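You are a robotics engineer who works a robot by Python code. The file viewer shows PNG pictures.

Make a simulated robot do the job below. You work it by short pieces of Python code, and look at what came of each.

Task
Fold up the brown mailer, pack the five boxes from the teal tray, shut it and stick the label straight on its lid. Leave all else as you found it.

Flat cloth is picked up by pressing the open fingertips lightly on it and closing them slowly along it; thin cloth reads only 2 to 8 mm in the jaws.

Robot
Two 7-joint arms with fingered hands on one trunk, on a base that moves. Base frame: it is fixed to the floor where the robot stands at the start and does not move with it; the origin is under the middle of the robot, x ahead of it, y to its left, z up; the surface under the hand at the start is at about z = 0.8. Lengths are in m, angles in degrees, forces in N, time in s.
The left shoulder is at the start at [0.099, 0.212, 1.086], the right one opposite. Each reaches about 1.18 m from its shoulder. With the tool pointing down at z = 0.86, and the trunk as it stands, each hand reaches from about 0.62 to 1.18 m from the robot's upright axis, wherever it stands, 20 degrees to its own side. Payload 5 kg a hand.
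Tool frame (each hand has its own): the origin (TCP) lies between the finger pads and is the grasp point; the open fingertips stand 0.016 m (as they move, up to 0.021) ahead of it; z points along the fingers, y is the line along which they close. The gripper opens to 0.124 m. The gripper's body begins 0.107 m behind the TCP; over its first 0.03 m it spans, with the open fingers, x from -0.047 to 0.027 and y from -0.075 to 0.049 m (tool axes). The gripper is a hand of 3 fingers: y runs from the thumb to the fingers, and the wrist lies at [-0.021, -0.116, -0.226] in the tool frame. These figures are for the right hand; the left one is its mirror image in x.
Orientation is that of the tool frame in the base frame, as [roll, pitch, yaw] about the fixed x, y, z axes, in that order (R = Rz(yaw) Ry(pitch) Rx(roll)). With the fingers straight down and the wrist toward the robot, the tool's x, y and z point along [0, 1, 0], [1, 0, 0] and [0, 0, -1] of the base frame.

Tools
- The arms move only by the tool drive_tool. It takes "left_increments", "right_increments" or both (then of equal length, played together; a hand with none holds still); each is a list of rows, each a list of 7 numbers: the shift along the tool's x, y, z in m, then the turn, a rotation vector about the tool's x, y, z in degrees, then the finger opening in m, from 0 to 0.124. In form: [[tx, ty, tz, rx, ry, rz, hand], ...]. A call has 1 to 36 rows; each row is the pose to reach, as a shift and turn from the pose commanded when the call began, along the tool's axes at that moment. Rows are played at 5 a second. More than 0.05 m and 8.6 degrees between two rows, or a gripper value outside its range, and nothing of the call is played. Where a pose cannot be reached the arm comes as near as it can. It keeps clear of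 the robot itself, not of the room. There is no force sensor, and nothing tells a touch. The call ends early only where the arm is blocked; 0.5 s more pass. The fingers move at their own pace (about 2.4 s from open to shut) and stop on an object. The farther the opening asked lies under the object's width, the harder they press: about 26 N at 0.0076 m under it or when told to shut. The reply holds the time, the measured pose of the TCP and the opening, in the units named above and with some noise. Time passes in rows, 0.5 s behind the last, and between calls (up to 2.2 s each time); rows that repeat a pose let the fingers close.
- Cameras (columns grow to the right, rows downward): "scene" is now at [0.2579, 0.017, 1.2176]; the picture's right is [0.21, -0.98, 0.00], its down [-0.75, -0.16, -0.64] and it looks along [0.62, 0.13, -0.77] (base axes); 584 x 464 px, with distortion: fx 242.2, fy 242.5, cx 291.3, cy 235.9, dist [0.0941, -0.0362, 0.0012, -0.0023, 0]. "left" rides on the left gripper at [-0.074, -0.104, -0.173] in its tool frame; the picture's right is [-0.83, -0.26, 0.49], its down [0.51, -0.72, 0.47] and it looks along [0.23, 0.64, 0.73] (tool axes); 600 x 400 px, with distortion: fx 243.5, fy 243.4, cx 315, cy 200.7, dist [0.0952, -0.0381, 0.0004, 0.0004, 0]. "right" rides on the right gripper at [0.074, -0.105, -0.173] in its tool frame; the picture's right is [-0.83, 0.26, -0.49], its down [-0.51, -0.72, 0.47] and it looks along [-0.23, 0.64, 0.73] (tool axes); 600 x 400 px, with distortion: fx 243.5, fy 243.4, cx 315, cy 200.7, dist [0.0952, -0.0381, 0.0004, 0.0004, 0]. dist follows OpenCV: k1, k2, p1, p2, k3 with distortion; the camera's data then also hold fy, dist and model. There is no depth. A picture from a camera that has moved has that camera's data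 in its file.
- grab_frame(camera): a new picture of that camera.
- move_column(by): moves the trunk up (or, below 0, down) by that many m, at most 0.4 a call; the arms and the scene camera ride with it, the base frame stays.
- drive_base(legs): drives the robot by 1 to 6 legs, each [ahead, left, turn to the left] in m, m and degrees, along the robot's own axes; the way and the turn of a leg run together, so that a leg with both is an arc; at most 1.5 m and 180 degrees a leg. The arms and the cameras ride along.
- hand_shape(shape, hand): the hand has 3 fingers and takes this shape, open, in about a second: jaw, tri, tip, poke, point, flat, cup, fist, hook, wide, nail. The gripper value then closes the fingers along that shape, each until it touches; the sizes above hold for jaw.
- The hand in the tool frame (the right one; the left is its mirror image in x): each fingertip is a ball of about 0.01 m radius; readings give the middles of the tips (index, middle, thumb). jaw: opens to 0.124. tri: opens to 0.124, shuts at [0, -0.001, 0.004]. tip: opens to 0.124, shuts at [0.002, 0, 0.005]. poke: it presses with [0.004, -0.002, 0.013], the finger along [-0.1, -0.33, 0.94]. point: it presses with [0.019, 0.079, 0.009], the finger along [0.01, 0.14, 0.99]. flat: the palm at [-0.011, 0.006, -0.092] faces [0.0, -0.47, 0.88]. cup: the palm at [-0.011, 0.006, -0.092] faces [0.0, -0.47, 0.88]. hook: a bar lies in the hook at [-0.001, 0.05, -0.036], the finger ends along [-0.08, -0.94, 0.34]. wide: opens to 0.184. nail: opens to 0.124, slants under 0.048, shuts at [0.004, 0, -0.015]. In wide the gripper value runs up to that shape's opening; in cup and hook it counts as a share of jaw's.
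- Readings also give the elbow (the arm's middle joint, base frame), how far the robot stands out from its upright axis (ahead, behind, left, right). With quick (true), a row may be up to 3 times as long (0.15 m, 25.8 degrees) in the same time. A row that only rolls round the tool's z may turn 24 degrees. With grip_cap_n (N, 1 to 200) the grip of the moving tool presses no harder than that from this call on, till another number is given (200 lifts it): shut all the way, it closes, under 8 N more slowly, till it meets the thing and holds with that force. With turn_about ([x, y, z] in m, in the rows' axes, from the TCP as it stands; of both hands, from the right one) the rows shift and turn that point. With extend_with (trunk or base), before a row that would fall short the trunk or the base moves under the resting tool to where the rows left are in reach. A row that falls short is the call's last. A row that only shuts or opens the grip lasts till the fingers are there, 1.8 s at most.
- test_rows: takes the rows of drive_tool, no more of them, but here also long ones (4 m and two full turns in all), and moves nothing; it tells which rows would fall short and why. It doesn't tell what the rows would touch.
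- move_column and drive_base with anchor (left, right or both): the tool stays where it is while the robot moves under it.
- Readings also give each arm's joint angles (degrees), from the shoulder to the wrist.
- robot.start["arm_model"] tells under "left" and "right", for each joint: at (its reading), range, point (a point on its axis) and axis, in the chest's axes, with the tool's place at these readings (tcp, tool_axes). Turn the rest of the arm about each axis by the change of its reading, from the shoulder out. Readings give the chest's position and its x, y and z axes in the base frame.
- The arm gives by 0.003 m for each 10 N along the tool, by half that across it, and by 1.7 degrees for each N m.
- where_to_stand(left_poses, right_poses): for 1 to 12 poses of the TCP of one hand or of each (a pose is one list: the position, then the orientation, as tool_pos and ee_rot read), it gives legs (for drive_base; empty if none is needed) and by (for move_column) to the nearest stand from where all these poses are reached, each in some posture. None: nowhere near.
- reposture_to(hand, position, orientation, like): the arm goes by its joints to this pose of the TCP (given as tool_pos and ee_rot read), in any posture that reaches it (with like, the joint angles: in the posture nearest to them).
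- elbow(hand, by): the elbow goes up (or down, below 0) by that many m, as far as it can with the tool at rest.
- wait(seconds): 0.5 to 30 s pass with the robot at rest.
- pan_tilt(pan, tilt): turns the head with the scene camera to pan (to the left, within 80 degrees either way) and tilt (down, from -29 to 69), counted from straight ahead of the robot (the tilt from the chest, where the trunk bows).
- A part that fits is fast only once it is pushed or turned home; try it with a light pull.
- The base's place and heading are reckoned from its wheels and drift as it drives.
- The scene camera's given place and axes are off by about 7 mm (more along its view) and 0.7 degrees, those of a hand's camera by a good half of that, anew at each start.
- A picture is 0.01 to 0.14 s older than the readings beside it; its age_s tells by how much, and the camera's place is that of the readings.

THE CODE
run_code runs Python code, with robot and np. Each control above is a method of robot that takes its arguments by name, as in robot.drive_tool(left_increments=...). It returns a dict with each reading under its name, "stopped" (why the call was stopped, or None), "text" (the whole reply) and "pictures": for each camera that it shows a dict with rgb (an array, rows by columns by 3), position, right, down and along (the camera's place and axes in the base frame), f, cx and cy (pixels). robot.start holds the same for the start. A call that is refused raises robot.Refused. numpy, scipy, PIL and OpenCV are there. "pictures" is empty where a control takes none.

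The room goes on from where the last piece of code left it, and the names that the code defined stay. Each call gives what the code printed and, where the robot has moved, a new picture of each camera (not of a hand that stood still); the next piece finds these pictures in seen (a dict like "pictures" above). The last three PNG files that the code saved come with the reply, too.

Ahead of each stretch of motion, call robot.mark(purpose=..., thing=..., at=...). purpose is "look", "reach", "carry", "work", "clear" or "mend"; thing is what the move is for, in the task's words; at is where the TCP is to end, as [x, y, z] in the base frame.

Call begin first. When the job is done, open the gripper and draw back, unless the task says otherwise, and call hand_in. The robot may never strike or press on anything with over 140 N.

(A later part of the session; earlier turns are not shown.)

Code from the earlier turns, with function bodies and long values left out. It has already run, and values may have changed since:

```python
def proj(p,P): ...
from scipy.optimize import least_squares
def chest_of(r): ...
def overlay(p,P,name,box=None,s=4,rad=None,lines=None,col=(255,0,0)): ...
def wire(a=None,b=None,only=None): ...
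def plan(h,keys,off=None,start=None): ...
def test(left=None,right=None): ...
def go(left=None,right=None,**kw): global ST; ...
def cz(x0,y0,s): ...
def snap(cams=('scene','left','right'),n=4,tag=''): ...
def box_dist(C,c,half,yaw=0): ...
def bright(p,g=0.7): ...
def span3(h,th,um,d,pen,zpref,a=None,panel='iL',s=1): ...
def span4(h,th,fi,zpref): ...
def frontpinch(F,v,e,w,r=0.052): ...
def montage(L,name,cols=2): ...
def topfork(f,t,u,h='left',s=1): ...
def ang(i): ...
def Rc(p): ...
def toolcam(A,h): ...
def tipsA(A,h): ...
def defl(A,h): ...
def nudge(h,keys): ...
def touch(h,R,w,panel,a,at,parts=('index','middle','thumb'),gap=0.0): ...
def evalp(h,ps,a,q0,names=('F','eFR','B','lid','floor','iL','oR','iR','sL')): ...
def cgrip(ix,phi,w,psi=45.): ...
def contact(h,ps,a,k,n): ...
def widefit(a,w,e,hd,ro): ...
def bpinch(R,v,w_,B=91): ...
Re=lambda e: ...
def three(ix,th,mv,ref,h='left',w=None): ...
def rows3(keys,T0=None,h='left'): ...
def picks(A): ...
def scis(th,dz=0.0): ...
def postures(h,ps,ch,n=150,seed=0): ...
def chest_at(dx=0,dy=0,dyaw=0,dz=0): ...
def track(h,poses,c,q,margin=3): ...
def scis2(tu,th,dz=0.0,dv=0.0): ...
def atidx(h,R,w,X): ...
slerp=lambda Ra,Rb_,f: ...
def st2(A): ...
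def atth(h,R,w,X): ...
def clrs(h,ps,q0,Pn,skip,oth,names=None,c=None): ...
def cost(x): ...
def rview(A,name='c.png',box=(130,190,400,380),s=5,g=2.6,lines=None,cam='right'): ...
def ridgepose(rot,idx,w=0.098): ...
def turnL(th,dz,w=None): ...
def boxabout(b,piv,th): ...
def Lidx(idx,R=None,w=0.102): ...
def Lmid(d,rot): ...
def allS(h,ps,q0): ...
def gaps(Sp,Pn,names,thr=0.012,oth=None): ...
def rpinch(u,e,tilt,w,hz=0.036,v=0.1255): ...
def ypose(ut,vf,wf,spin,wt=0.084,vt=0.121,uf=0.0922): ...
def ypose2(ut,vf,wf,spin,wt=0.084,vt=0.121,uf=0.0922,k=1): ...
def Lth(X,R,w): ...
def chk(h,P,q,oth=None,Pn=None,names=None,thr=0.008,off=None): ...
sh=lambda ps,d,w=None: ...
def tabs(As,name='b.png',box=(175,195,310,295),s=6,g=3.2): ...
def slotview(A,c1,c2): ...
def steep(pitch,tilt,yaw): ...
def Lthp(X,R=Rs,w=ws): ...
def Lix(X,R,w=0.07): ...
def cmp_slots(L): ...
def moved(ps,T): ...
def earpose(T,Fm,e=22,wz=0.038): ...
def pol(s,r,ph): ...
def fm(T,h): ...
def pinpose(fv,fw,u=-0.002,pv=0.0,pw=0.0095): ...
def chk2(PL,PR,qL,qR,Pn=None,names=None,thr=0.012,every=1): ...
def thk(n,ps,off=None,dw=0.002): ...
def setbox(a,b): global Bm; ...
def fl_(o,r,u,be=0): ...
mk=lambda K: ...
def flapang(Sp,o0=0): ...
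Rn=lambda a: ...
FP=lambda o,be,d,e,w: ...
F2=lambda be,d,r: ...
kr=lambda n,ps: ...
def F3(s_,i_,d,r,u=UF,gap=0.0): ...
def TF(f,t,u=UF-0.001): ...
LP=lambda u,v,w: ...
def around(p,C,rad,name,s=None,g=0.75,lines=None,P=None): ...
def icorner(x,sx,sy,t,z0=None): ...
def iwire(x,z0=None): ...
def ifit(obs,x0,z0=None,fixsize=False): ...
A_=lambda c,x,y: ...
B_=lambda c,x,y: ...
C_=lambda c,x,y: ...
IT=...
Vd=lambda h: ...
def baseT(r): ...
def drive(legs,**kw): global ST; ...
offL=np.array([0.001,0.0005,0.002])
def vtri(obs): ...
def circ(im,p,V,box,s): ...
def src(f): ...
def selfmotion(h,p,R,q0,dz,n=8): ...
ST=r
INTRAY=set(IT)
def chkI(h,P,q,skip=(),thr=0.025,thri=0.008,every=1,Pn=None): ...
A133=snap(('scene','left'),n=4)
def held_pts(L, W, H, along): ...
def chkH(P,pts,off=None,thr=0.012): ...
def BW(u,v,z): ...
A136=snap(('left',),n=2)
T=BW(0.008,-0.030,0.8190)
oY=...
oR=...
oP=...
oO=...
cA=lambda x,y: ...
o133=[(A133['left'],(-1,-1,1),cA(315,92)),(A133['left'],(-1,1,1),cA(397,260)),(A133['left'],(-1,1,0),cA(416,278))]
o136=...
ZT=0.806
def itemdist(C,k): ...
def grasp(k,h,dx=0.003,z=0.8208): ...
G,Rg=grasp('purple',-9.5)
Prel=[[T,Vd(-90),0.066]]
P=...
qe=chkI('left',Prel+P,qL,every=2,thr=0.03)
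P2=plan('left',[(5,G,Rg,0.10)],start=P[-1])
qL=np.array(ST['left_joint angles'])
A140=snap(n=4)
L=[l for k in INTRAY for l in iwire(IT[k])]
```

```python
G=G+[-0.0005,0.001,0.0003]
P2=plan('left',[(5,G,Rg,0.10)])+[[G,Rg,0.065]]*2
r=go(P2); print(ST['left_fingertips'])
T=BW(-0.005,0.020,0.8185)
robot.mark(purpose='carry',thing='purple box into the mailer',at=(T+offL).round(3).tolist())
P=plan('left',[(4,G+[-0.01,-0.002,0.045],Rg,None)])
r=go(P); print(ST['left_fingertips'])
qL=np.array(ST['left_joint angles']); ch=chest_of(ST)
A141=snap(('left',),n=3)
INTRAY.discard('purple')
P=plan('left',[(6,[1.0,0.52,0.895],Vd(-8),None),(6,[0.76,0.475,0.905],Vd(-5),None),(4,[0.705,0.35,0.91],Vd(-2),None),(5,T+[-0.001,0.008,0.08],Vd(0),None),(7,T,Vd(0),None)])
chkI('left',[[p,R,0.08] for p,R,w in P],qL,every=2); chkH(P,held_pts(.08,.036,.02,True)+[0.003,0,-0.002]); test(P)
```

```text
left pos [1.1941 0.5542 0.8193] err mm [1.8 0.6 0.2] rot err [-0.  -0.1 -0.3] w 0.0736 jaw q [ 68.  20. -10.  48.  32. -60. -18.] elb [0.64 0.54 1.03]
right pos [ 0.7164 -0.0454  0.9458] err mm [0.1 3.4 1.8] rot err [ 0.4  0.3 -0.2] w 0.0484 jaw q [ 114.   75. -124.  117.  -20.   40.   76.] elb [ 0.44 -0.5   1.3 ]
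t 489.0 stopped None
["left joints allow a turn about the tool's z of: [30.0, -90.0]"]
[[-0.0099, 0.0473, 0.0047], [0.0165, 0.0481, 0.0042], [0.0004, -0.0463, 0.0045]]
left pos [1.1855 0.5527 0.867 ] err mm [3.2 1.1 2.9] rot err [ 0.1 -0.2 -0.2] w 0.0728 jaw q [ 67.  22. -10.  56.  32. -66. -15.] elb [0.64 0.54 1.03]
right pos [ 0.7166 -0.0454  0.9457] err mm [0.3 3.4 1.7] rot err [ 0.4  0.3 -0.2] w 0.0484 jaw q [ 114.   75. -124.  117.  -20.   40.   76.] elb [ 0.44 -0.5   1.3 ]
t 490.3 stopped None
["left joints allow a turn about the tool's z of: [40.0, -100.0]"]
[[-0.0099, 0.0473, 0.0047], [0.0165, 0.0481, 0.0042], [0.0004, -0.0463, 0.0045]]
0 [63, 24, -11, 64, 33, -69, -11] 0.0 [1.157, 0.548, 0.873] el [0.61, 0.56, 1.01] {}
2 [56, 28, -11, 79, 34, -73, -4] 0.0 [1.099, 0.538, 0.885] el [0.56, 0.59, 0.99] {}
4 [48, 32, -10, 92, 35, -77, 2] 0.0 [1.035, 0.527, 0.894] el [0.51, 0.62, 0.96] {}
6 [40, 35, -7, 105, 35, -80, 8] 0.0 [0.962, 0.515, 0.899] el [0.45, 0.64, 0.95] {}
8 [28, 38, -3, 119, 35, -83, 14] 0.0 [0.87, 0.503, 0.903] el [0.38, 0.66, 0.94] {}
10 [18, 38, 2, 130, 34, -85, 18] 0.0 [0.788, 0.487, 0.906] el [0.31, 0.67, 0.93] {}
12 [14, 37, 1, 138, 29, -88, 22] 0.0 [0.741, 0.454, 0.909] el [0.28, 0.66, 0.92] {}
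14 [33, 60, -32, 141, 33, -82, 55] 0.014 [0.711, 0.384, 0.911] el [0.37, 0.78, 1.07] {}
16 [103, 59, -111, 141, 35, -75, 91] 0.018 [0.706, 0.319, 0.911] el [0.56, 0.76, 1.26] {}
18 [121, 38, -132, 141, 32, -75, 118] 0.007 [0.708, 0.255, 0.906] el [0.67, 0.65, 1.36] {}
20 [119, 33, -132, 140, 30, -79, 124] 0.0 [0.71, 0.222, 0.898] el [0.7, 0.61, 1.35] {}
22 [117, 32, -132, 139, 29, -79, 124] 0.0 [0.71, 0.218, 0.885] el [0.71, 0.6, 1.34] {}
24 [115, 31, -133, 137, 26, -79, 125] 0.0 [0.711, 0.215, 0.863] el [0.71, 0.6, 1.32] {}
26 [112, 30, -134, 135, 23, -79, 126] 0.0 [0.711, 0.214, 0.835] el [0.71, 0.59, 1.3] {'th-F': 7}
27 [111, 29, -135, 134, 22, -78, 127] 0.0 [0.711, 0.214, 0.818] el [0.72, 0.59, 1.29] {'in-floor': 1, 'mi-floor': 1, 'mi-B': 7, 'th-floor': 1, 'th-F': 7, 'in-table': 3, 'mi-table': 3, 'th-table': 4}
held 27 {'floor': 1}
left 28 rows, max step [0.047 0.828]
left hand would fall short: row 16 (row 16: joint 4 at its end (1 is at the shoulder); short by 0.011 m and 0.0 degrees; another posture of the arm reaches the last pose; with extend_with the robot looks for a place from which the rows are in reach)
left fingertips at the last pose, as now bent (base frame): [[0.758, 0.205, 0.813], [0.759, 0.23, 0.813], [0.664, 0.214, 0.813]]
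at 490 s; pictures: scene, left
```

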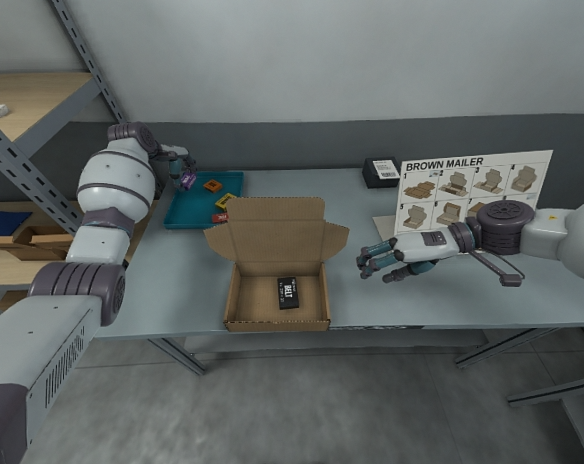

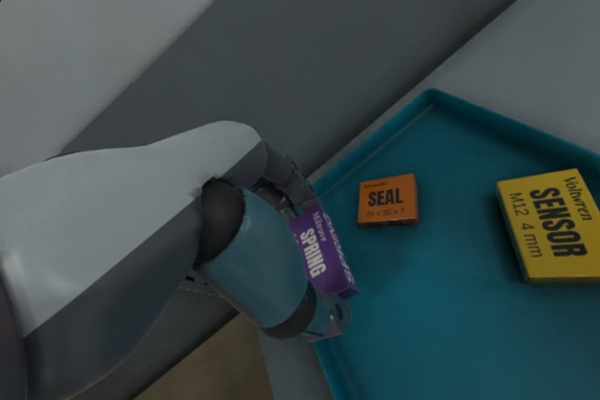

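```python
p,R=toolcam(A141,'left')
x=np.r_[p[0]+0.0005,p[1]+0.003,-9.5,IT['purple'][3:]]
around(A141['left'],p,0.07,'l.png',g=0.6,lines=iwire(x,p[2]-0.0135))
P=plan('left',[(6,[1.0,0.52,0.895],Vd(-16),None),(6,[0.775,0.475,0.90],Vd(-30),None),(4,[0.722,0.35,0.903],Vd(-28),None),(5,T+[0.002,0.01,0.078],Vd(-8),None),(7,T,Vd(0),None)])
chkI('left',[[p,R,0.08] for p,R,w in P],qL,every=2); chkH(P,held_pts(.08,.036,.02,True)+[0.003,0,-0.002]); test(P)
```

```text
l.png (235, 188, 397, 316) 8
0 [63, 25, -12, 64, 34, -69, -11] 0.0 [1.156, 0.548, 0.873] el [0.61, 0.57, 1.01] {}
2 [56, 29, -11, 78, 37, -73, -7] 0.0 [1.097, 0.538, 0.886] el [0.56, 0.6, 0.99] {}
4 [49, 32, -9, 91, 39, -77, -5] 0.0 [1.034, 0.527, 0.895] el [0.51, 0.62, 0.97] {}
6 [41, 35, -6, 102, 42, -80, -4] 0.0 [0.964, 0.515, 0.898] el [0.46, 0.64, 0.95] {}
8 [30, 38, -1, 114, 48, -80, -6] 0.0 [0.878, 0.503, 0.9] el [0.39, 0.67, 0.95] {}
10 [20, 40, 3, 124, 51, -81, -7] 0.0 [0.801, 0.487, 0.901] el [0.32, 0.68, 0.95] {}
12 [16, 39, 4, 131, 49, -82, -4] 0.0 [0.758, 0.454, 0.903] el [0.3, 0.68, 0.94] {}
14 [17, 35, -3, 137, 40, -86, 3] 0.0 [0.73, 0.383, 0.905] el [0.3, 0.65, 0.92] {'mi-dL': -4}
16 [20, 29, -12, 140, 29, -90, 10] 0.0 [0.72, 0.32, 0.905] el [0.32, 0.6, 0.89] {'mi-lid': 6, 'mi-dL': 8}
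18 [22, 21, -22, 141, 12, -97, 19] 0.0 [0.715, 0.257, 0.902] el [0.34, 0.53, 0.86] {}
20 [23, 16, -28, 140, 1, -100, 25] 0.0 [0.713, 0.224, 0.896] el [0.34, 0.49, 0.85] {}
22 [21, 15, -29, 139, -4, -100, 28] 0.0 [0.712, 0.219, 0.885] el [0.33, 0.48, 0.84] {}
24 [20, 14, -30, 137, -7, -98, 30] 0.0 [0.711, 0.216, 0.863] el [0.31, 0.47, 0.84] {}
26 [17, 15, -31, 135, -9, -94, 32] 0.0 [0.711, 0.214, 0.835] el [0.29, 0.48, 0.84] {'mi-lid': 8, 'th-F': 8}
27 [16, 15, -31, 134, -10, -91, 33] 0.0 [0.711, 0.214, 0.818] el [0.29, 0.48, 0.84] {'in-floor': 1, 'mi-floor': 1, 'mi-B': 7, 'th-floor': 1, 'th-F': 7, 'in-table': 3, 'mi-table': 3, 'th-table': 4}
held 27 {'floor': 1}
left 28 rows, max step [0.044 5.282]
every row is in reach
left fingertips at the last pose, as now bent (base frame): [[0.758, 0.205, 0.813], [0.759, 0.23, 0.813], [0.664, 0.214, 0.813]]
at 490 s; pictures: scene, l.png
```

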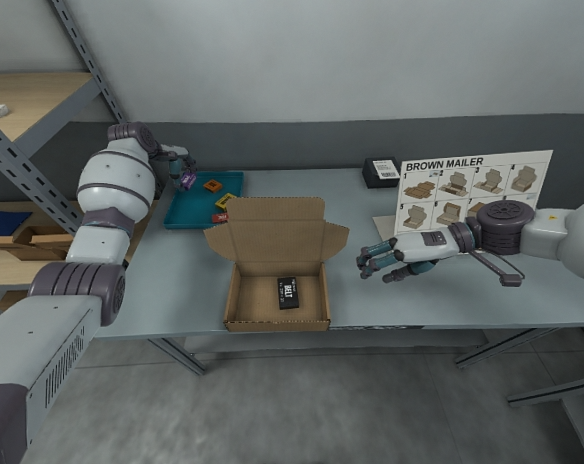

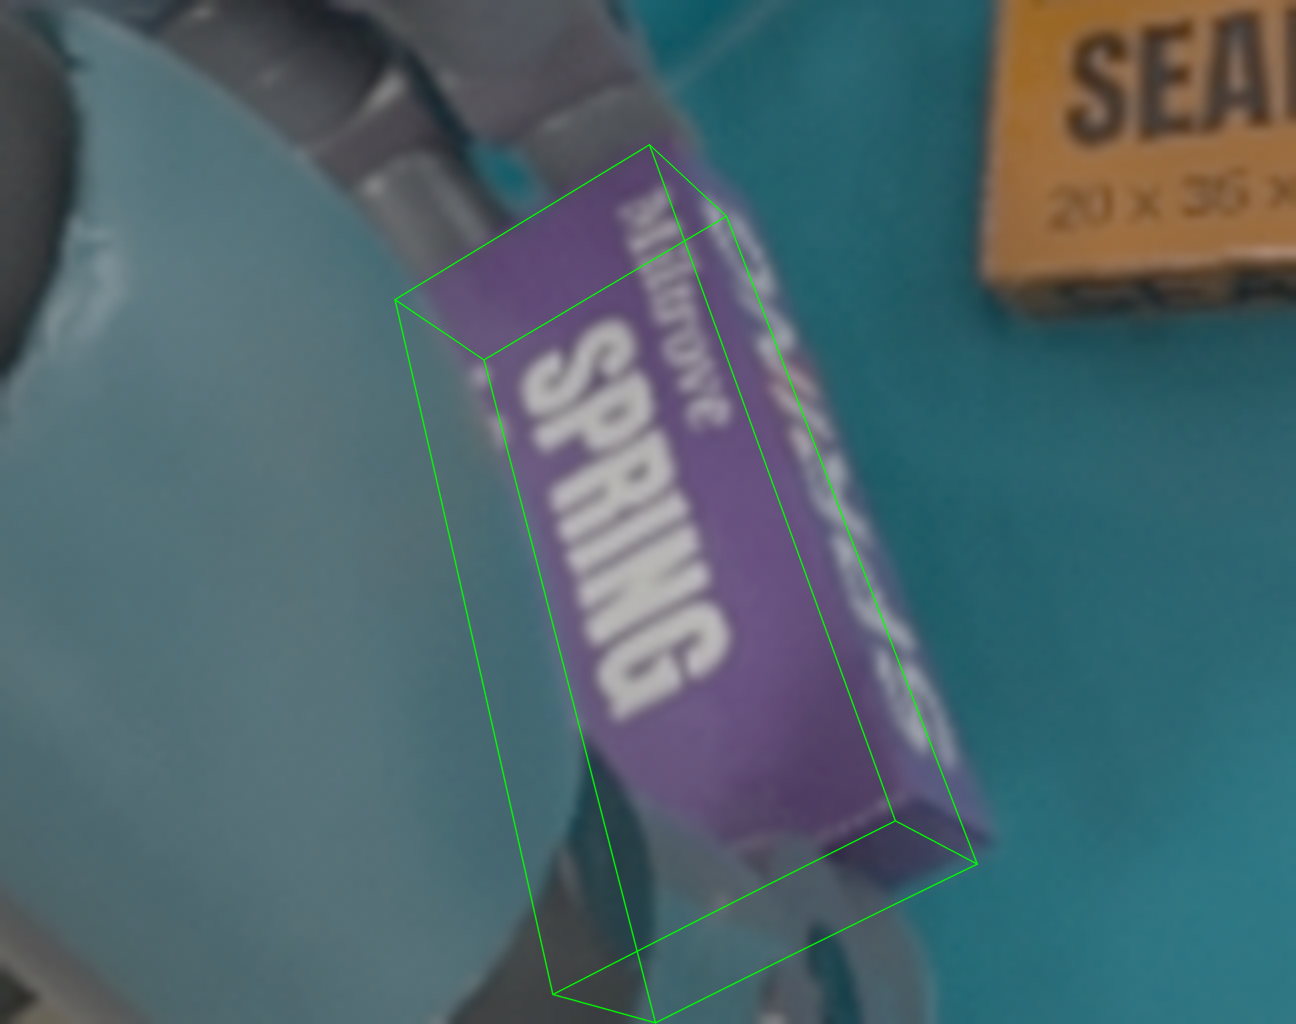

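```python
T=BW(-0.005,0.022,0.8172)
P=plan('left',[(6,[1.0,0.52,0.895],Vd(-16),None),(6,[0.765,0.48,0.902],Vd(-36),None),(4,[0.708,0.355,0.905],Vd(-42),None),(6,T+[-0.001,0.01,0.078],Vd(-12),None),(7,T,Vd(0),None)])
chkI('left',[[p,R,0.08] for p,R,w in P],qL,every=1,thri=0.02); chkH(P,held_pts(.08,.036,.02,True)+[0.002,0.001,-0.003]); test(P)
```

```text
0 [63, 24, -11, 64, 33, -69, -12] 0.0 [1.156, 0.547, 0.873] el [0.61, 0.56, 1.01] {}
1 [60, 26, -11, 71, 34, -72, -9] 0.0 [1.128, 0.542, 0.88] el [0.59, 0.58, 1.0] {}
2 [56, 28, -10, 78, 36, -74, -8] 0.0 [1.098, 0.537, 0.885] el [0.56, 0.59, 0.98] {}
3 [52, 29, -9, 84, 37, -76, -7] 0.0 [1.067, 0.532, 0.89] el [0.54, 0.6, 0.97] {}
4 [49, 31, -8, 90, 38, -78, -6] 0.0 [1.035, 0.526, 0.894] el [0.52, 0.61, 0.96] {}
5 [45, 32, -7, 96, 40, -79, -5] 0.0 [1.001, 0.52, 0.897] el [0.49, 0.62, 0.95] {}
6 [40, 34, -5, 102, 42, -80, -6] 0.0 [0.963, 0.515, 0.899] el [0.46, 0.64, 0.95] {}
7 [35, 36, -3, 108, 45, -81, -7] 0.0 [0.919, 0.51, 0.9] el [0.42, 0.65, 0.94] {}
8 [30, 37, 0, 114, 49, -82, -8] 0.0 [0.873, 0.505, 0.901] el [0.39, 0.66, 0.94] {}
9 [24, 39, 3, 119, 52, -82, -11] 0.0 [0.83, 0.498, 0.902] el [0.35, 0.67, 0.94] {}
10 [20, 40, 5, 123, 55, -82, -12] 0.0 [0.793, 0.491, 0.903] el [0.32, 0.68, 0.94] {}
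11 [17, 40, 7, 127, 56, -82, -14] 0.0 [0.766, 0.48, 0.904] el [0.3, 0.68, 0.94] {}
12 [15, 40, 6, 130, 56, -82, -13] 0.0 [0.746, 0.459, 0.905] el [0.29, 0.68, 0.94] {}
13 [15, 39, 3, 133, 54, -83, -11] 0.0 [0.727, 0.425, 0.906] el [0.29, 0.67, 0.94] {'mi-dL': 11}
14 [16, 37, -1, 136, 51, -85, -9] 0.0 [0.714, 0.387, 0.907] el [0.29, 0.66, 0.93] {'mi-dL': 18}
15 [18, 35, -5, 138, 47, -86, -7] 0.0 [0.709, 0.356, 0.907] el [0.3, 0.64, 0.91] {'in-eBL': 20, 'in-oL': 17, 'in-sL': 16, 'in-iL': 16, 'mi-eBL': 20, 'mi-oL': 18, 'mi-sL': 18}
16 [19, 32, -8, 139, 42, -88, -3] 0.0 [0.709, 0.328, 0.907] el [0.32, 0.62, 0.9] {'mi-eBL': 19, 'mi-oL': 19, 'mi-sL': 17, 'mi-iL': 17}
17 [20, 29, -13, 140, 35, -90, 2] 0.0 [0.709, 0.3, 0.905] el [0.32, 0.6, 0.89] {'th-eFL': 19, 'th-oL': 16, 'th-sL': 16, 'th-iL': 18}
18 [21, 24, -17, 141, 25, -93, 8] 0.0 [0.709, 0.273, 0.904] el [0.33, 0.56, 0.87] {'mi-lid': 17, 'th-sL': 19, 'th-iL': 19}
19 [22, 20, -21, 141, 16, -96, 13] 0.0 [0.71, 0.25, 0.901] el [0.33, 0.53, 0.86] {'mi-lid': 15}
20 [22, 17, -24, 141, 8, -98, 18] 0.0 [0.71, 0.234, 0.898] el [0.33, 0.5, 0.85] {'mi-lid': 14}
21 [21, 15, -26, 140, 3, -99, 20] 0.0 [0.71, 0.226, 0.895] el [0.33, 0.48, 0.84] {'mi-lid': 13}
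22 [21, 15, -26, 140, 0, -99, 22] 0.0 [0.71, 0.223, 0.89] el [0.32, 0.48, 0.84] {'mi-lid': 13, 'th-F': 20}
23 [20, 14, -27, 139, -2, -99, 24] 0.0 [0.71, 0.221, 0.883] el [0.32, 0.47, 0.84] {'mi-lid': 12, 'th-F': 18}
24 [19, 13, -28, 138, -5, -98, 25] 0.0 [0.71, 0.219, 0.873] el [0.31, 0.47, 0.84] {'mi-lid': 12, 'th-F': 14}
25 [18, 13, -28, 137, -7, -96, 27] 0.0 [0.711, 0.218, 0.861] el [0.3, 0.46, 0.84] {'mi-B': 17, 'mi-lid': 11, 'th-F': 10}
26 [17, 13, -29, 136, -8, -95, 28] 0.0 [0.711, 0.217, 0.848] el [0.29, 0.46, 0.84] {'mi-B': 13, 'mi-lid': 10, 'th-F': 8}
27 [16, 13, -29, 135, -10, -93, 29] 0.0 [0.711, 0.216, 0.833] el [0.28, 0.46, 0.84] {'in-floor': 15, 'mi-floor': 15, 'mi-B': 9, 'mi-lid': 8, 'th-floor': 16, 'th-F': 7, 'in-table': 18, 'mi-table': 18, 'th-table': 18}
28 [15, 13, -29, 134, -10, -91, 30] 0.0 [0.711, 0.216, 0.817] el [0.27, 0.46, 0.84] {'in-floor': 0, 'mi-floor': 0, 'mi-B': 7, 'mi-lid': 10, 'th-floor': 0, 'th-F': 7, 'in-table': 2, 'mi-table': 2, 'th-table': 3}
held 28 {'floor': 0}
left 29 rows, max step [0.046 6.888]
every row is in reach
left fingertips at the last pose, as now bent (base frame): [[0.758, 0.207, 0.811], [0.759, 0.232, 0.811], [0.664, 0.216, 0.812]]
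at 490 s; pictures: scene
```

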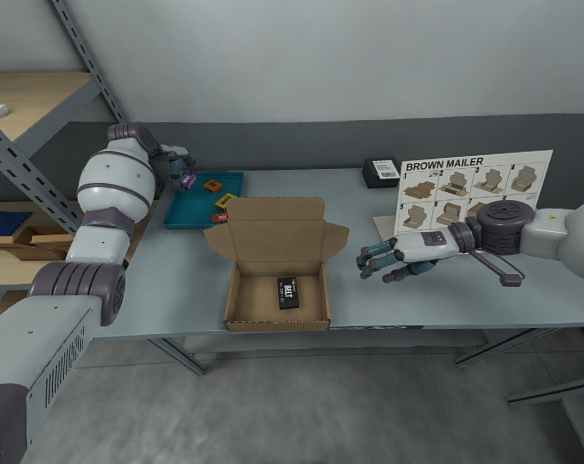

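```python
T=BW(-0.005,0.022,0.8183)
P=plan('left',[(6,[1.0,0.52,0.895],Vd(-16),None),(6,[0.765,0.485,0.902],Vd(-36),None),(4,[0.708,0.355,0.905],Vd(-42),None),(6,T+[-0.001,0.01,0.077],Vd(-12),None),(7,T,Vd(0),None)])
r=go(P); print(ST['left_fingertips'])
qL=np.array(ST['left_joint angles']); ch=chest_of(ST)
A142=snap(n=3)
f=around(A142['right'],np.array([0.72,0.19,0.83]),0.16,'r.png',lines=wire())
```

```text
left pos [0.7125 0.2155 0.8227] err mm [2.5 0.2 6.4] rot err [-0.3 -0.4  0.2] w 0.0707 jaw q [ 15.  13. -29. 134. -10. -91.  30.] elb [0.28 0.46 0.84]
right pos [ 0.7162 -0.0469  0.946 ] err mm [-0.1  1.9  2. ] rot err [ 0.4  0.2 -0.3] w 0.0484 jaw q [ 114.   75. -124.  117.  -20.   40.   76.] elb [ 0.44 -0.5   1.3 ]
t 496.5 stopped None
["left joints allow a turn about the tool's z of: [290.0, -90.0]"]
[[-0.0077, 0.0464, 0.0051], [0.0142, 0.0467, 0.0045], [0.0004, -0.0463, 0.0045]]
r.png (199, 154, 363, 284) 8
at 497 s; pictures: scene, left, r.png
```

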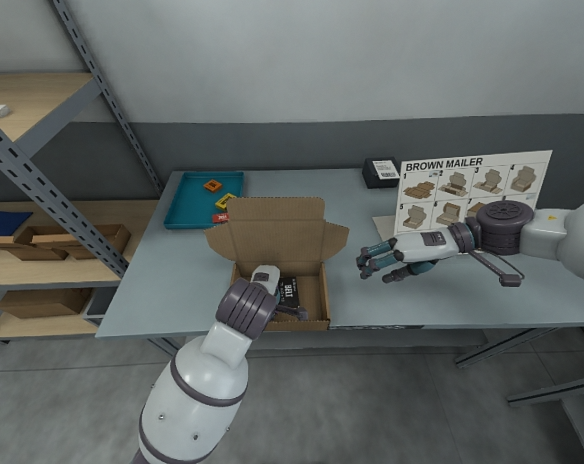

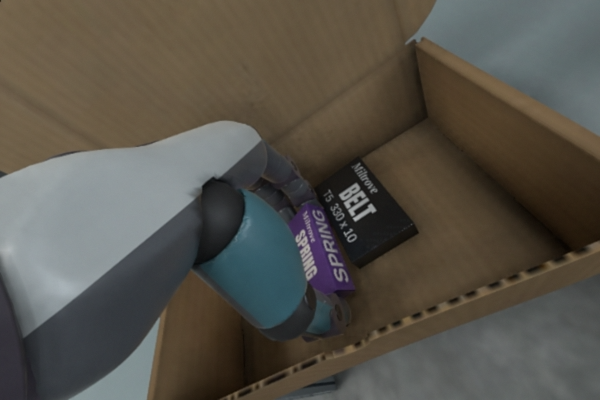

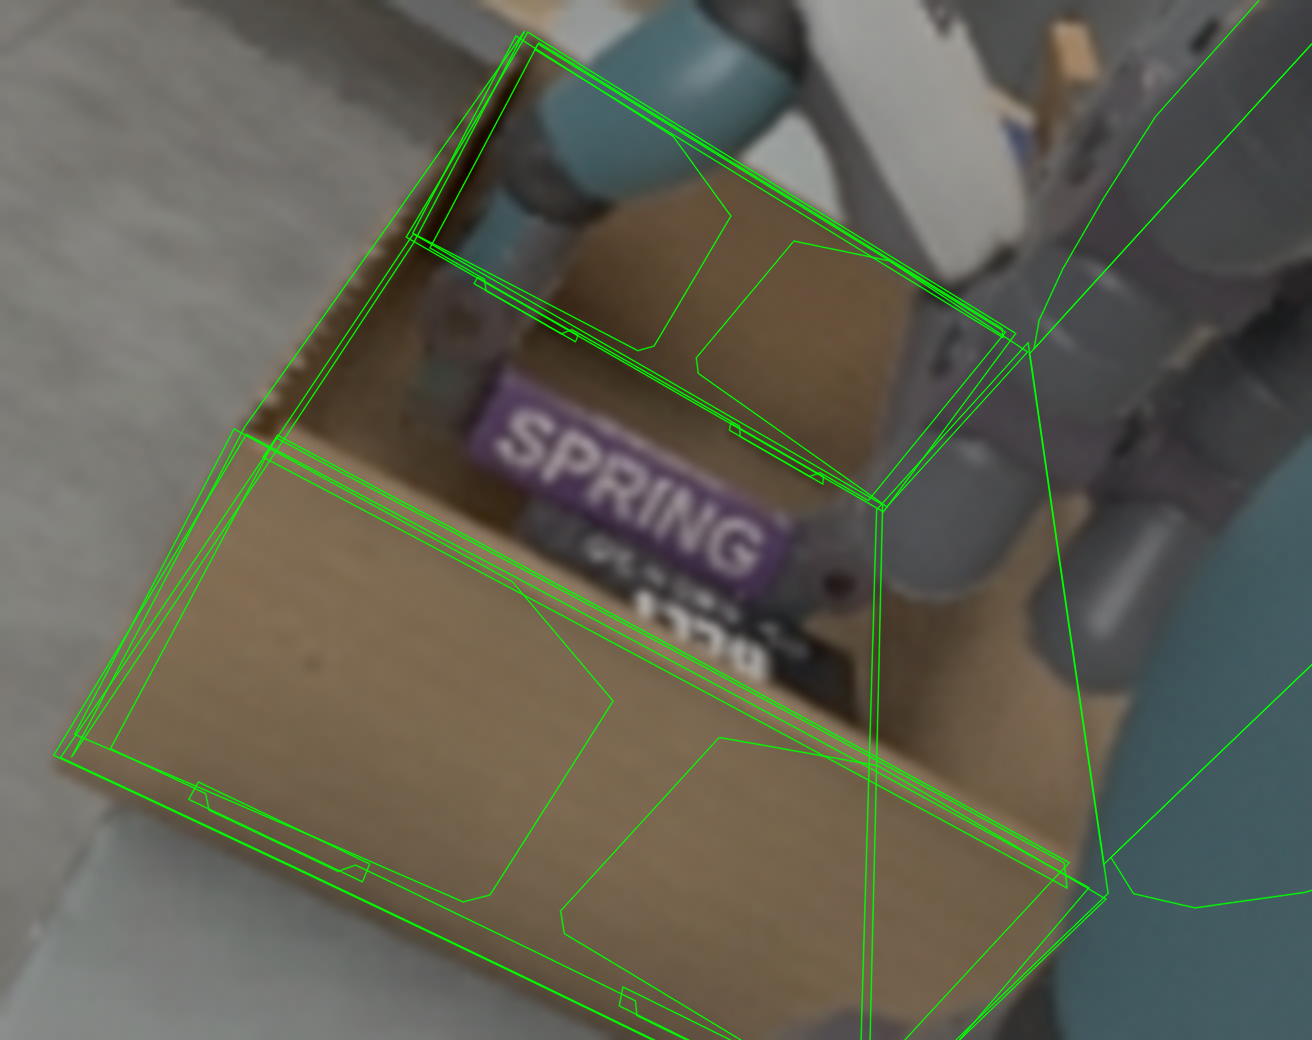

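```python
f=around(A142['left'],np.array([0.72,0.19,0.815]),0.085,'l.png',g=0.6)
f2=around(A140['scene'],np.array([0.72,0.19,0.815]),0.14,'s.png',g=0.7,lines=wire(only=['floor']))
```

```text
l.png (248, 157, 440, 309) 7
s.png (232, 260, 326, 334) 14
at 497 s; pictures: l.png, s.png
```

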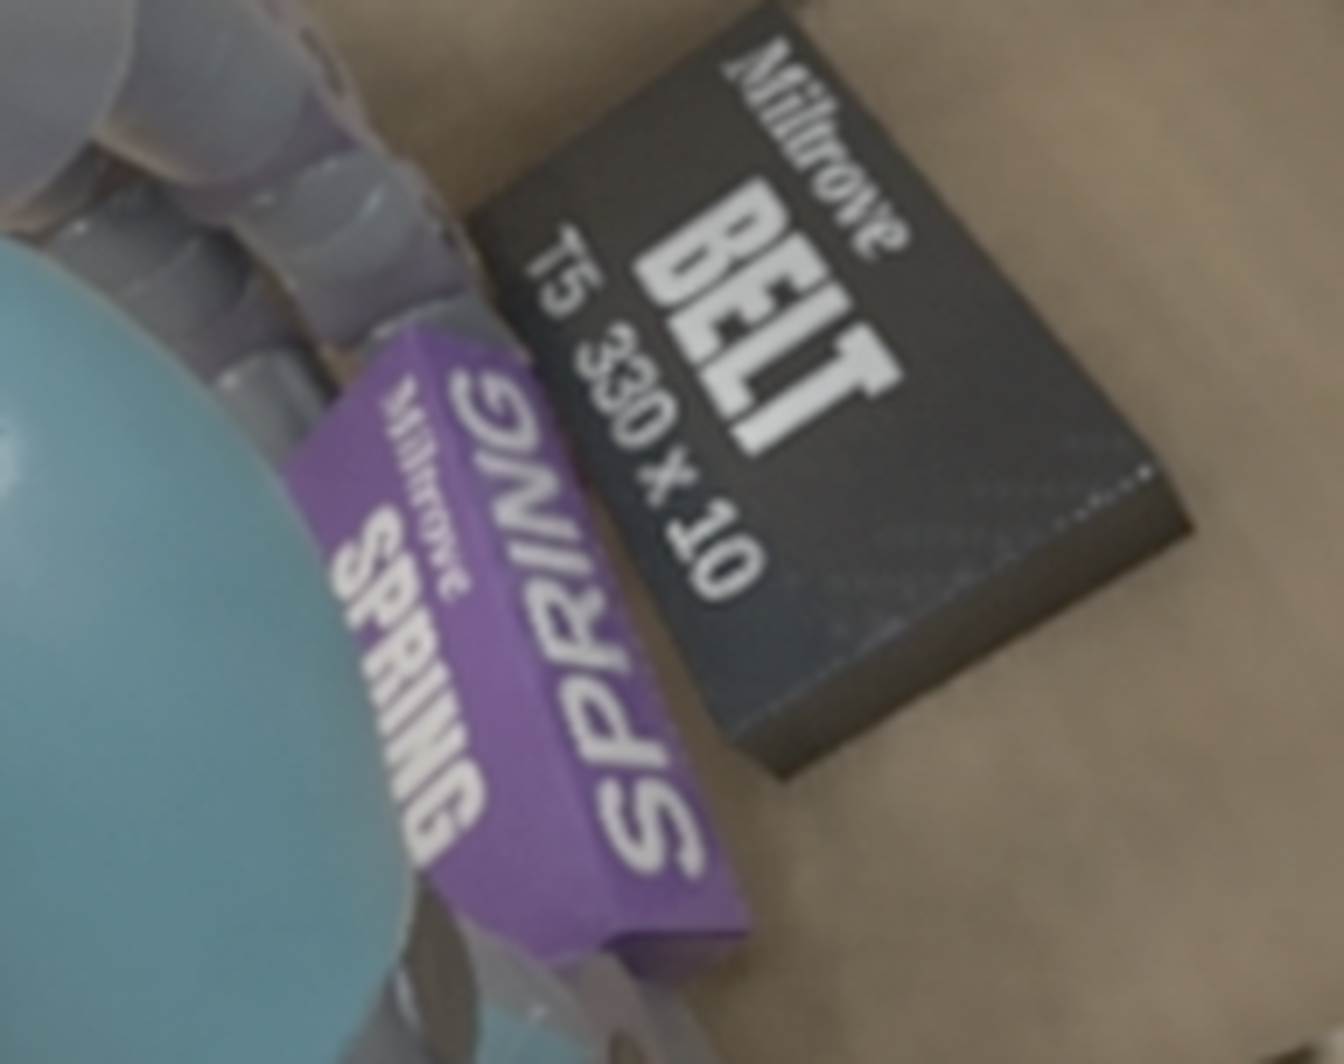

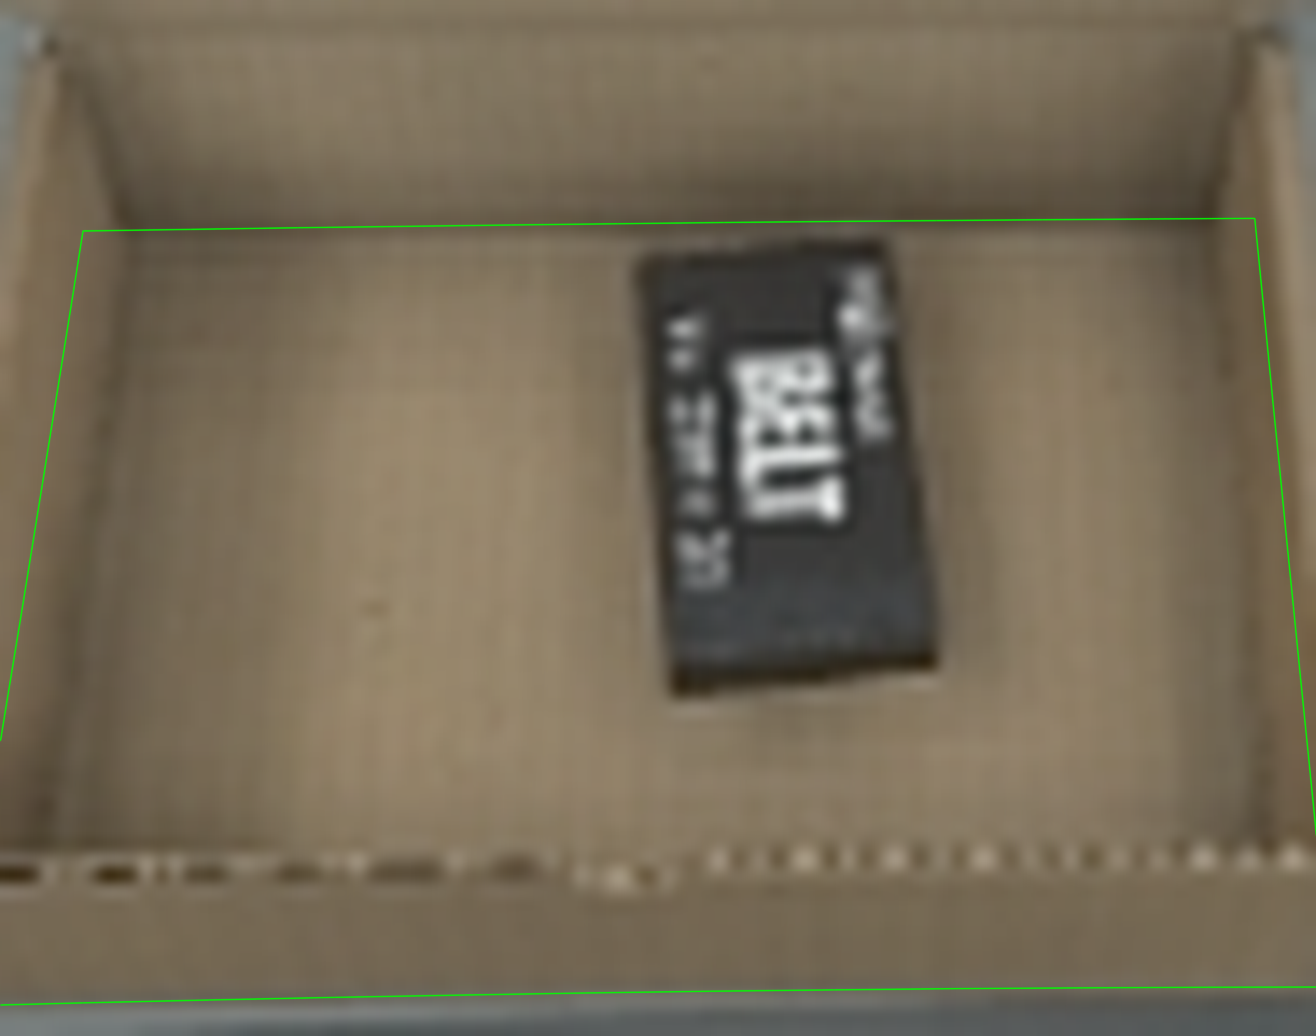

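```python
T2=T+[-0.0005,0.006,0.0035]
robot.mark(purpose='mend',thing='purple box off the black one\'s edge',at=(T2+offL).round(3).tolist())
P=plan('left',[(2,T2,Vd(0),None)])+[[T2,Vd(0),0.089]]*2
r=go(P); print(ST['left_fingertips'])
qL=np.array(ST['left_joint angles']); ch=chest_of(ST)
A143=snap(('left','right'),n=3)
f=around(A143['left'],np.array([0.72,0.19,0.815]),0.095,'l.png',g=0.6)
G,Rg=grasp('yellow',-33.2); print(G)
P=plan('left',[(6,T2+[-0.001,0.004,0.072],Vd(-10),0.085),(6,[0.706,0.355,0.905],Vd(-42),0.085),(4,[0.765,0.49,0.905],Vd(-38),0.09),(5,[0.98,0.49,0.905],Vd(-34),0.095),(6,G+[-0.006,0.005,0.05],Rg,0.095)])
qe=chkI('left',P,qL,every=1,thr=0.03,thri=0.012)
P2=plan('left',[(5,G,Rg,0.095)],start=P[-1]); chkI('left',P2,qe,every=2,thr=0.04); test(P+P2)
```

```text
left pos [0.7113 0.2226 0.8218] err mm [1.8 1.3 2. ] rot err [-0.2  0.  -0. ] w 0.089 jaw q [ 15.  14. -29. 134.  -9. -91.  31.] elb [0.28 0.47 0.84]
right pos [ 0.7178 -0.0448  0.9458] err mm [1.5 4.  1.8] rot err [ 0.4  0.2 -0.3] w 0.0484 jaw q [ 114.   75. -124.  117.  -20.   40.   76.] elb [ 0.44 -0.5   1.3 ]
t 498.5 stopped None
["left joints allow a turn about the tool's z of: [290.0, -90.0]"]
[[-0.0086, 0.0539, 0.005], [0.0154, 0.0545, 0.0045], [-0.0007, -0.0561, 0.0038]]
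l.png (238, 139, 458, 315) 6
[1.1163 0.4022 0.8188]
0 [17, 14, -29, 136, -9, -94, 30] 0.0 [0.71, 0.222, 0.838] el [0.29, 0.47, 0.84] {'mi-B': 10, 'mi-lid': 9, 'th-F': 6}
1 [18, 14, -29, 137, -7, -96, 28] 0.0 [0.71, 0.222, 0.854] el [0.3, 0.47, 0.84] {'mi-lid': 10, 'th-F': 6}
2 [19, 14, -28, 138, -6, -97, 27] 0.0 [0.71, 0.223, 0.868] el [0.31, 0.47, 0.84] {'mi-lid': 11, 'th-F': 10}
3 [20, 14, -28, 139, -3, -99, 26] 0.0 [0.71, 0.224, 0.879] el [0.32, 0.48, 0.84] {'mi-lid': 12}
4 [21, 15, -27, 140, -1, -99, 24] 0.0 [0.71, 0.225, 0.888] el [0.32, 0.48, 0.84] {}
5 [21, 15, -27, 140, 2, -99, 23] 0.0 [0.709, 0.226, 0.894] el [0.33, 0.49, 0.84] {}
6 [22, 17, -25, 141, 6, -98, 20] 0.0 [0.709, 0.233, 0.897] el [0.33, 0.5, 0.85] {}
7 [22, 20, -22, 141, 14, -96, 15] 0.0 [0.709, 0.249, 0.901] el [0.33, 0.53, 0.86] {}
8 [21, 25, -18, 141, 24, -93, 9] 0.0 [0.708, 0.272, 0.903] el [0.33, 0.56, 0.87] {}
9 [20, 29, -13, 140, 34, -90, 3] 0.0 [0.708, 0.299, 0.905] el [0.32, 0.6, 0.89] {}
10 [19, 32, -9, 139, 42, -88, -3] 0.0 [0.707, 0.327, 0.907] el [0.31, 0.62, 0.9] {}
11 [17, 35, -5, 138, 47, -87, -7] 0.0 [0.707, 0.356, 0.907] el [0.3, 0.64, 0.91] {}
12 [15, 37, 0, 136, 51, -85, -10] 0.0 [0.712, 0.392, 0.907] el [0.29, 0.66, 0.92] {}
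13 [14, 39, 5, 133, 55, -84, -13] 0.0 [0.726, 0.436, 0.907] el [0.28, 0.67, 0.94] {}
14 [15, 40, 8, 129, 58, -83, -16] 0.0 [0.745, 0.474, 0.907] el [0.29, 0.68, 0.94] {}
15 [17, 40, 8, 126, 58, -83, -17] 0.0 [0.766, 0.49, 0.907] el [0.3, 0.69, 0.95] {}
16 [22, 40, 5, 122, 57, -83, -16] 0.0 [0.798, 0.49, 0.907] el [0.33, 0.68, 0.94] {}
17 [28, 38, 1, 116, 55, -83, -16] 0.0 [0.843, 0.49, 0.907] el [0.37, 0.67, 0.94] {}
18 [35, 37, -3, 109, 54, -83, -18] 0.0 [0.895, 0.49, 0.907] el [0.42, 0.66, 0.95] {}
19 [41, 35, -6, 102, 52, -83, -19] 0.0 [0.943, 0.49, 0.907] el [0.46, 0.64, 0.95] {}
20 [46, 33, -8, 96, 51, -82, -21] 0.0 [0.981, 0.49, 0.907] el [0.49, 0.63, 0.96] {}
21 [49, 32, -9, 92, 50, -81, -22] 0.0 [1.009, 0.487, 0.906] el [0.52, 0.62, 0.97] {}
22 [52, 30, -11, 87, 49, -80, -23] 0.0 [1.036, 0.479, 0.902] el [0.54, 0.6, 0.97] {}
23 [55, 28, -12, 83, 48, -79, -23] 0.0 [1.06, 0.465, 0.896] el [0.56, 0.59, 0.98] {}
24 [57, 26, -14, 79, 46, -77, -24] 0.0 [1.082, 0.448, 0.888] el [0.58, 0.57, 0.98] {}
25 [59, 24, -15, 76, 45, -76, -24] 0.0 [1.099, 0.429, 0.88] el [0.59, 0.56, 0.99] {}
26 [60, 22, -17, 74, 43, -74, -24] 0.0 [1.111, 0.408, 0.871] el [0.6, 0.54, 0.99] {}
0 [60, 21, -17, 73, 43, -74, -24] 0.0 [1.112, 0.407, 0.863] el [0.6, 0.54, 0.99] {}
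2 [59, 21, -17, 71, 43, -71, -25] 0.0 [1.115, 0.405, 0.84] el [0.6, 0.53, 0.98] {'in-tray': -1}
4 [59, 20, -17, 69, 43, -69, -26] 0.0 [1.117, 0.403, 0.821] el [0.6, 0.53, 0.98] {'in-table': 6, 'in-tray': -5, 'mi-table': 6, 'th-table': 7}
left 32 rows, max step [0.051 7.382]
every row is in reach
left fingertips at the last pose, as now bent (base frame): [[1.159, 0.366, 0.815], [1.172, 0.385, 0.816], [1.071, 0.433, 0.816]]
at 499 s; pictures: scene, left, l.png
```

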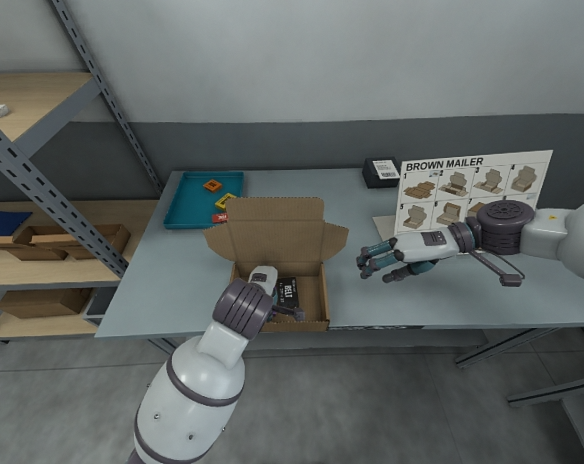

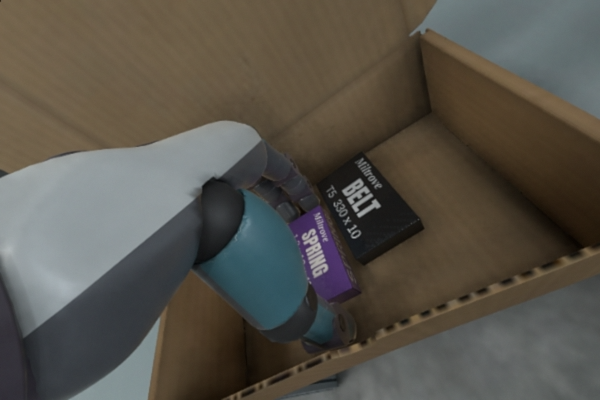

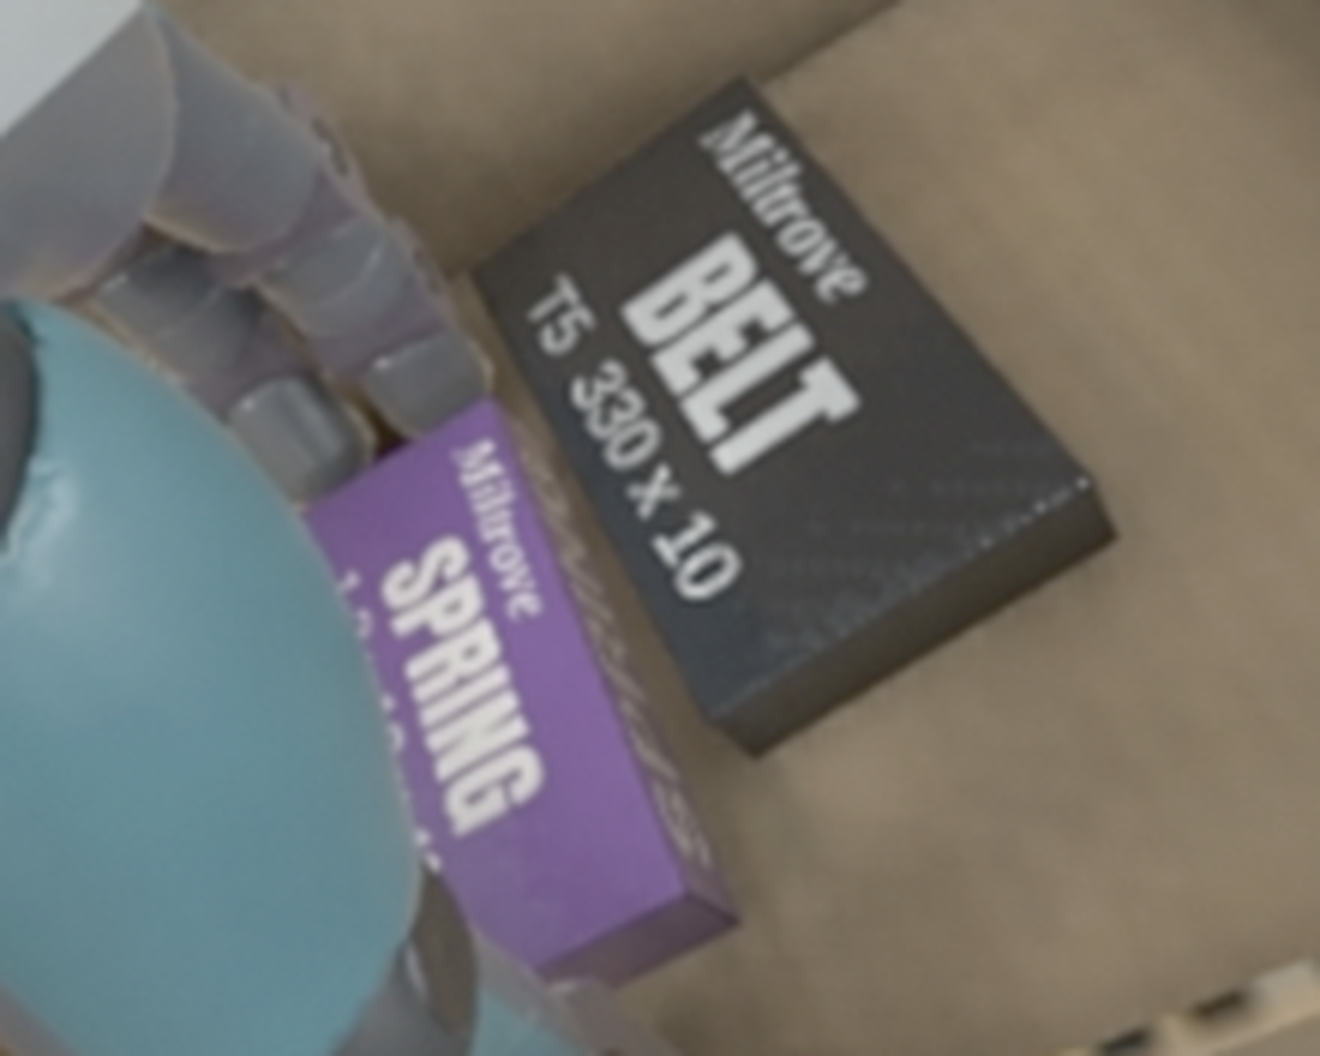

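```python
G,Rg=grasp('yellow',-33.2,dx=-0.002); G=G-0.003*Rg[:,1]; print(G)
P=plan('left',[(6,T2+[-0.001,0.004,0.072],Vd(-10),0.087),(6,[0.706,0.355,0.905],Vd(-42),0.087),(4,[0.765,0.49,0.905],Vd(-38),0.089),(6,[0.98,0.49,0.905],Vd(-34),0.089),(6,G+[-0.004,0.005,0.045],Rg,0.089)])
P2=plan('left',[(5,G,Rg,0.089)],start=P[-1]); chkI('left',P2,qe,every=2,thr=0.04)
robot.mark(purpose='reach',thing='yellow box in the teal tray',at=(G+offL).round(3).tolist())
r=go(P)
qL=np.array(ST['left_joint angles']); ch=chest_of(ST)
A144=snap(n=4)
TR=[np.array([[0.995,0.356,0.832],[1.283,0.356,0.832],[1.283,0.6,0.832],[0.995,0.6,0.832],[0.995,0.356,0.832]])]
L=[l for k in INTRAY for l in iwire(IT[k],0.807)]+TR
overlay(bright(A144['left'],0.7),None,'l.png',(230,130,600,400),4,lines=L)
```

```text
[1.1166 0.408  0.8188]
0 [60, 22, -16, 72, 44, -73, -25] 0.0 [1.114, 0.413, 0.859] el [0.6, 0.54, 0.99] {}
2 [59, 21, -17, 70, 43, -71, -26] 0.0 [1.116, 0.41, 0.838] el [0.6, 0.53, 0.98] {'in-tray': 6, 'in-yellow': 4, 'mi-yellow': 4}
4 [59, 20, -17, 69, 43, -69, -27] 0.0 [1.118, 0.409, 0.821] el [0.6, 0.53, 0.98] {'in-table': 6, 'in-tray': 2, 'mi-table': 6, 'th-table': 7, 'in-yellow': 4, 'mi-yellow': 4}
left pos [1.1154 0.4123 0.8638] err mm [ 2.8 -0.7  0. ] rot err [-0.2  0.  -0.3] w 0.0874 jaw q [ 61.  23. -19.  72.  46. -72. -24.] elb [0.6  0.55 1.  ]
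right pos [ 0.7174 -0.0444  0.9459] err mm [1.1 4.4 1.9] rot err [ 0.4  0.2 -0.3] w 0.0484 jaw q [ 114.   75. -124.  117.  -20.   40.   76.] elb [ 0.44 -0.5   1.3 ]
t 504.8 stopped None
["left joints allow a turn about the tool's z of: [70.0, -160.0]"]
at 505 s; pictures: scene, left, l.png
```

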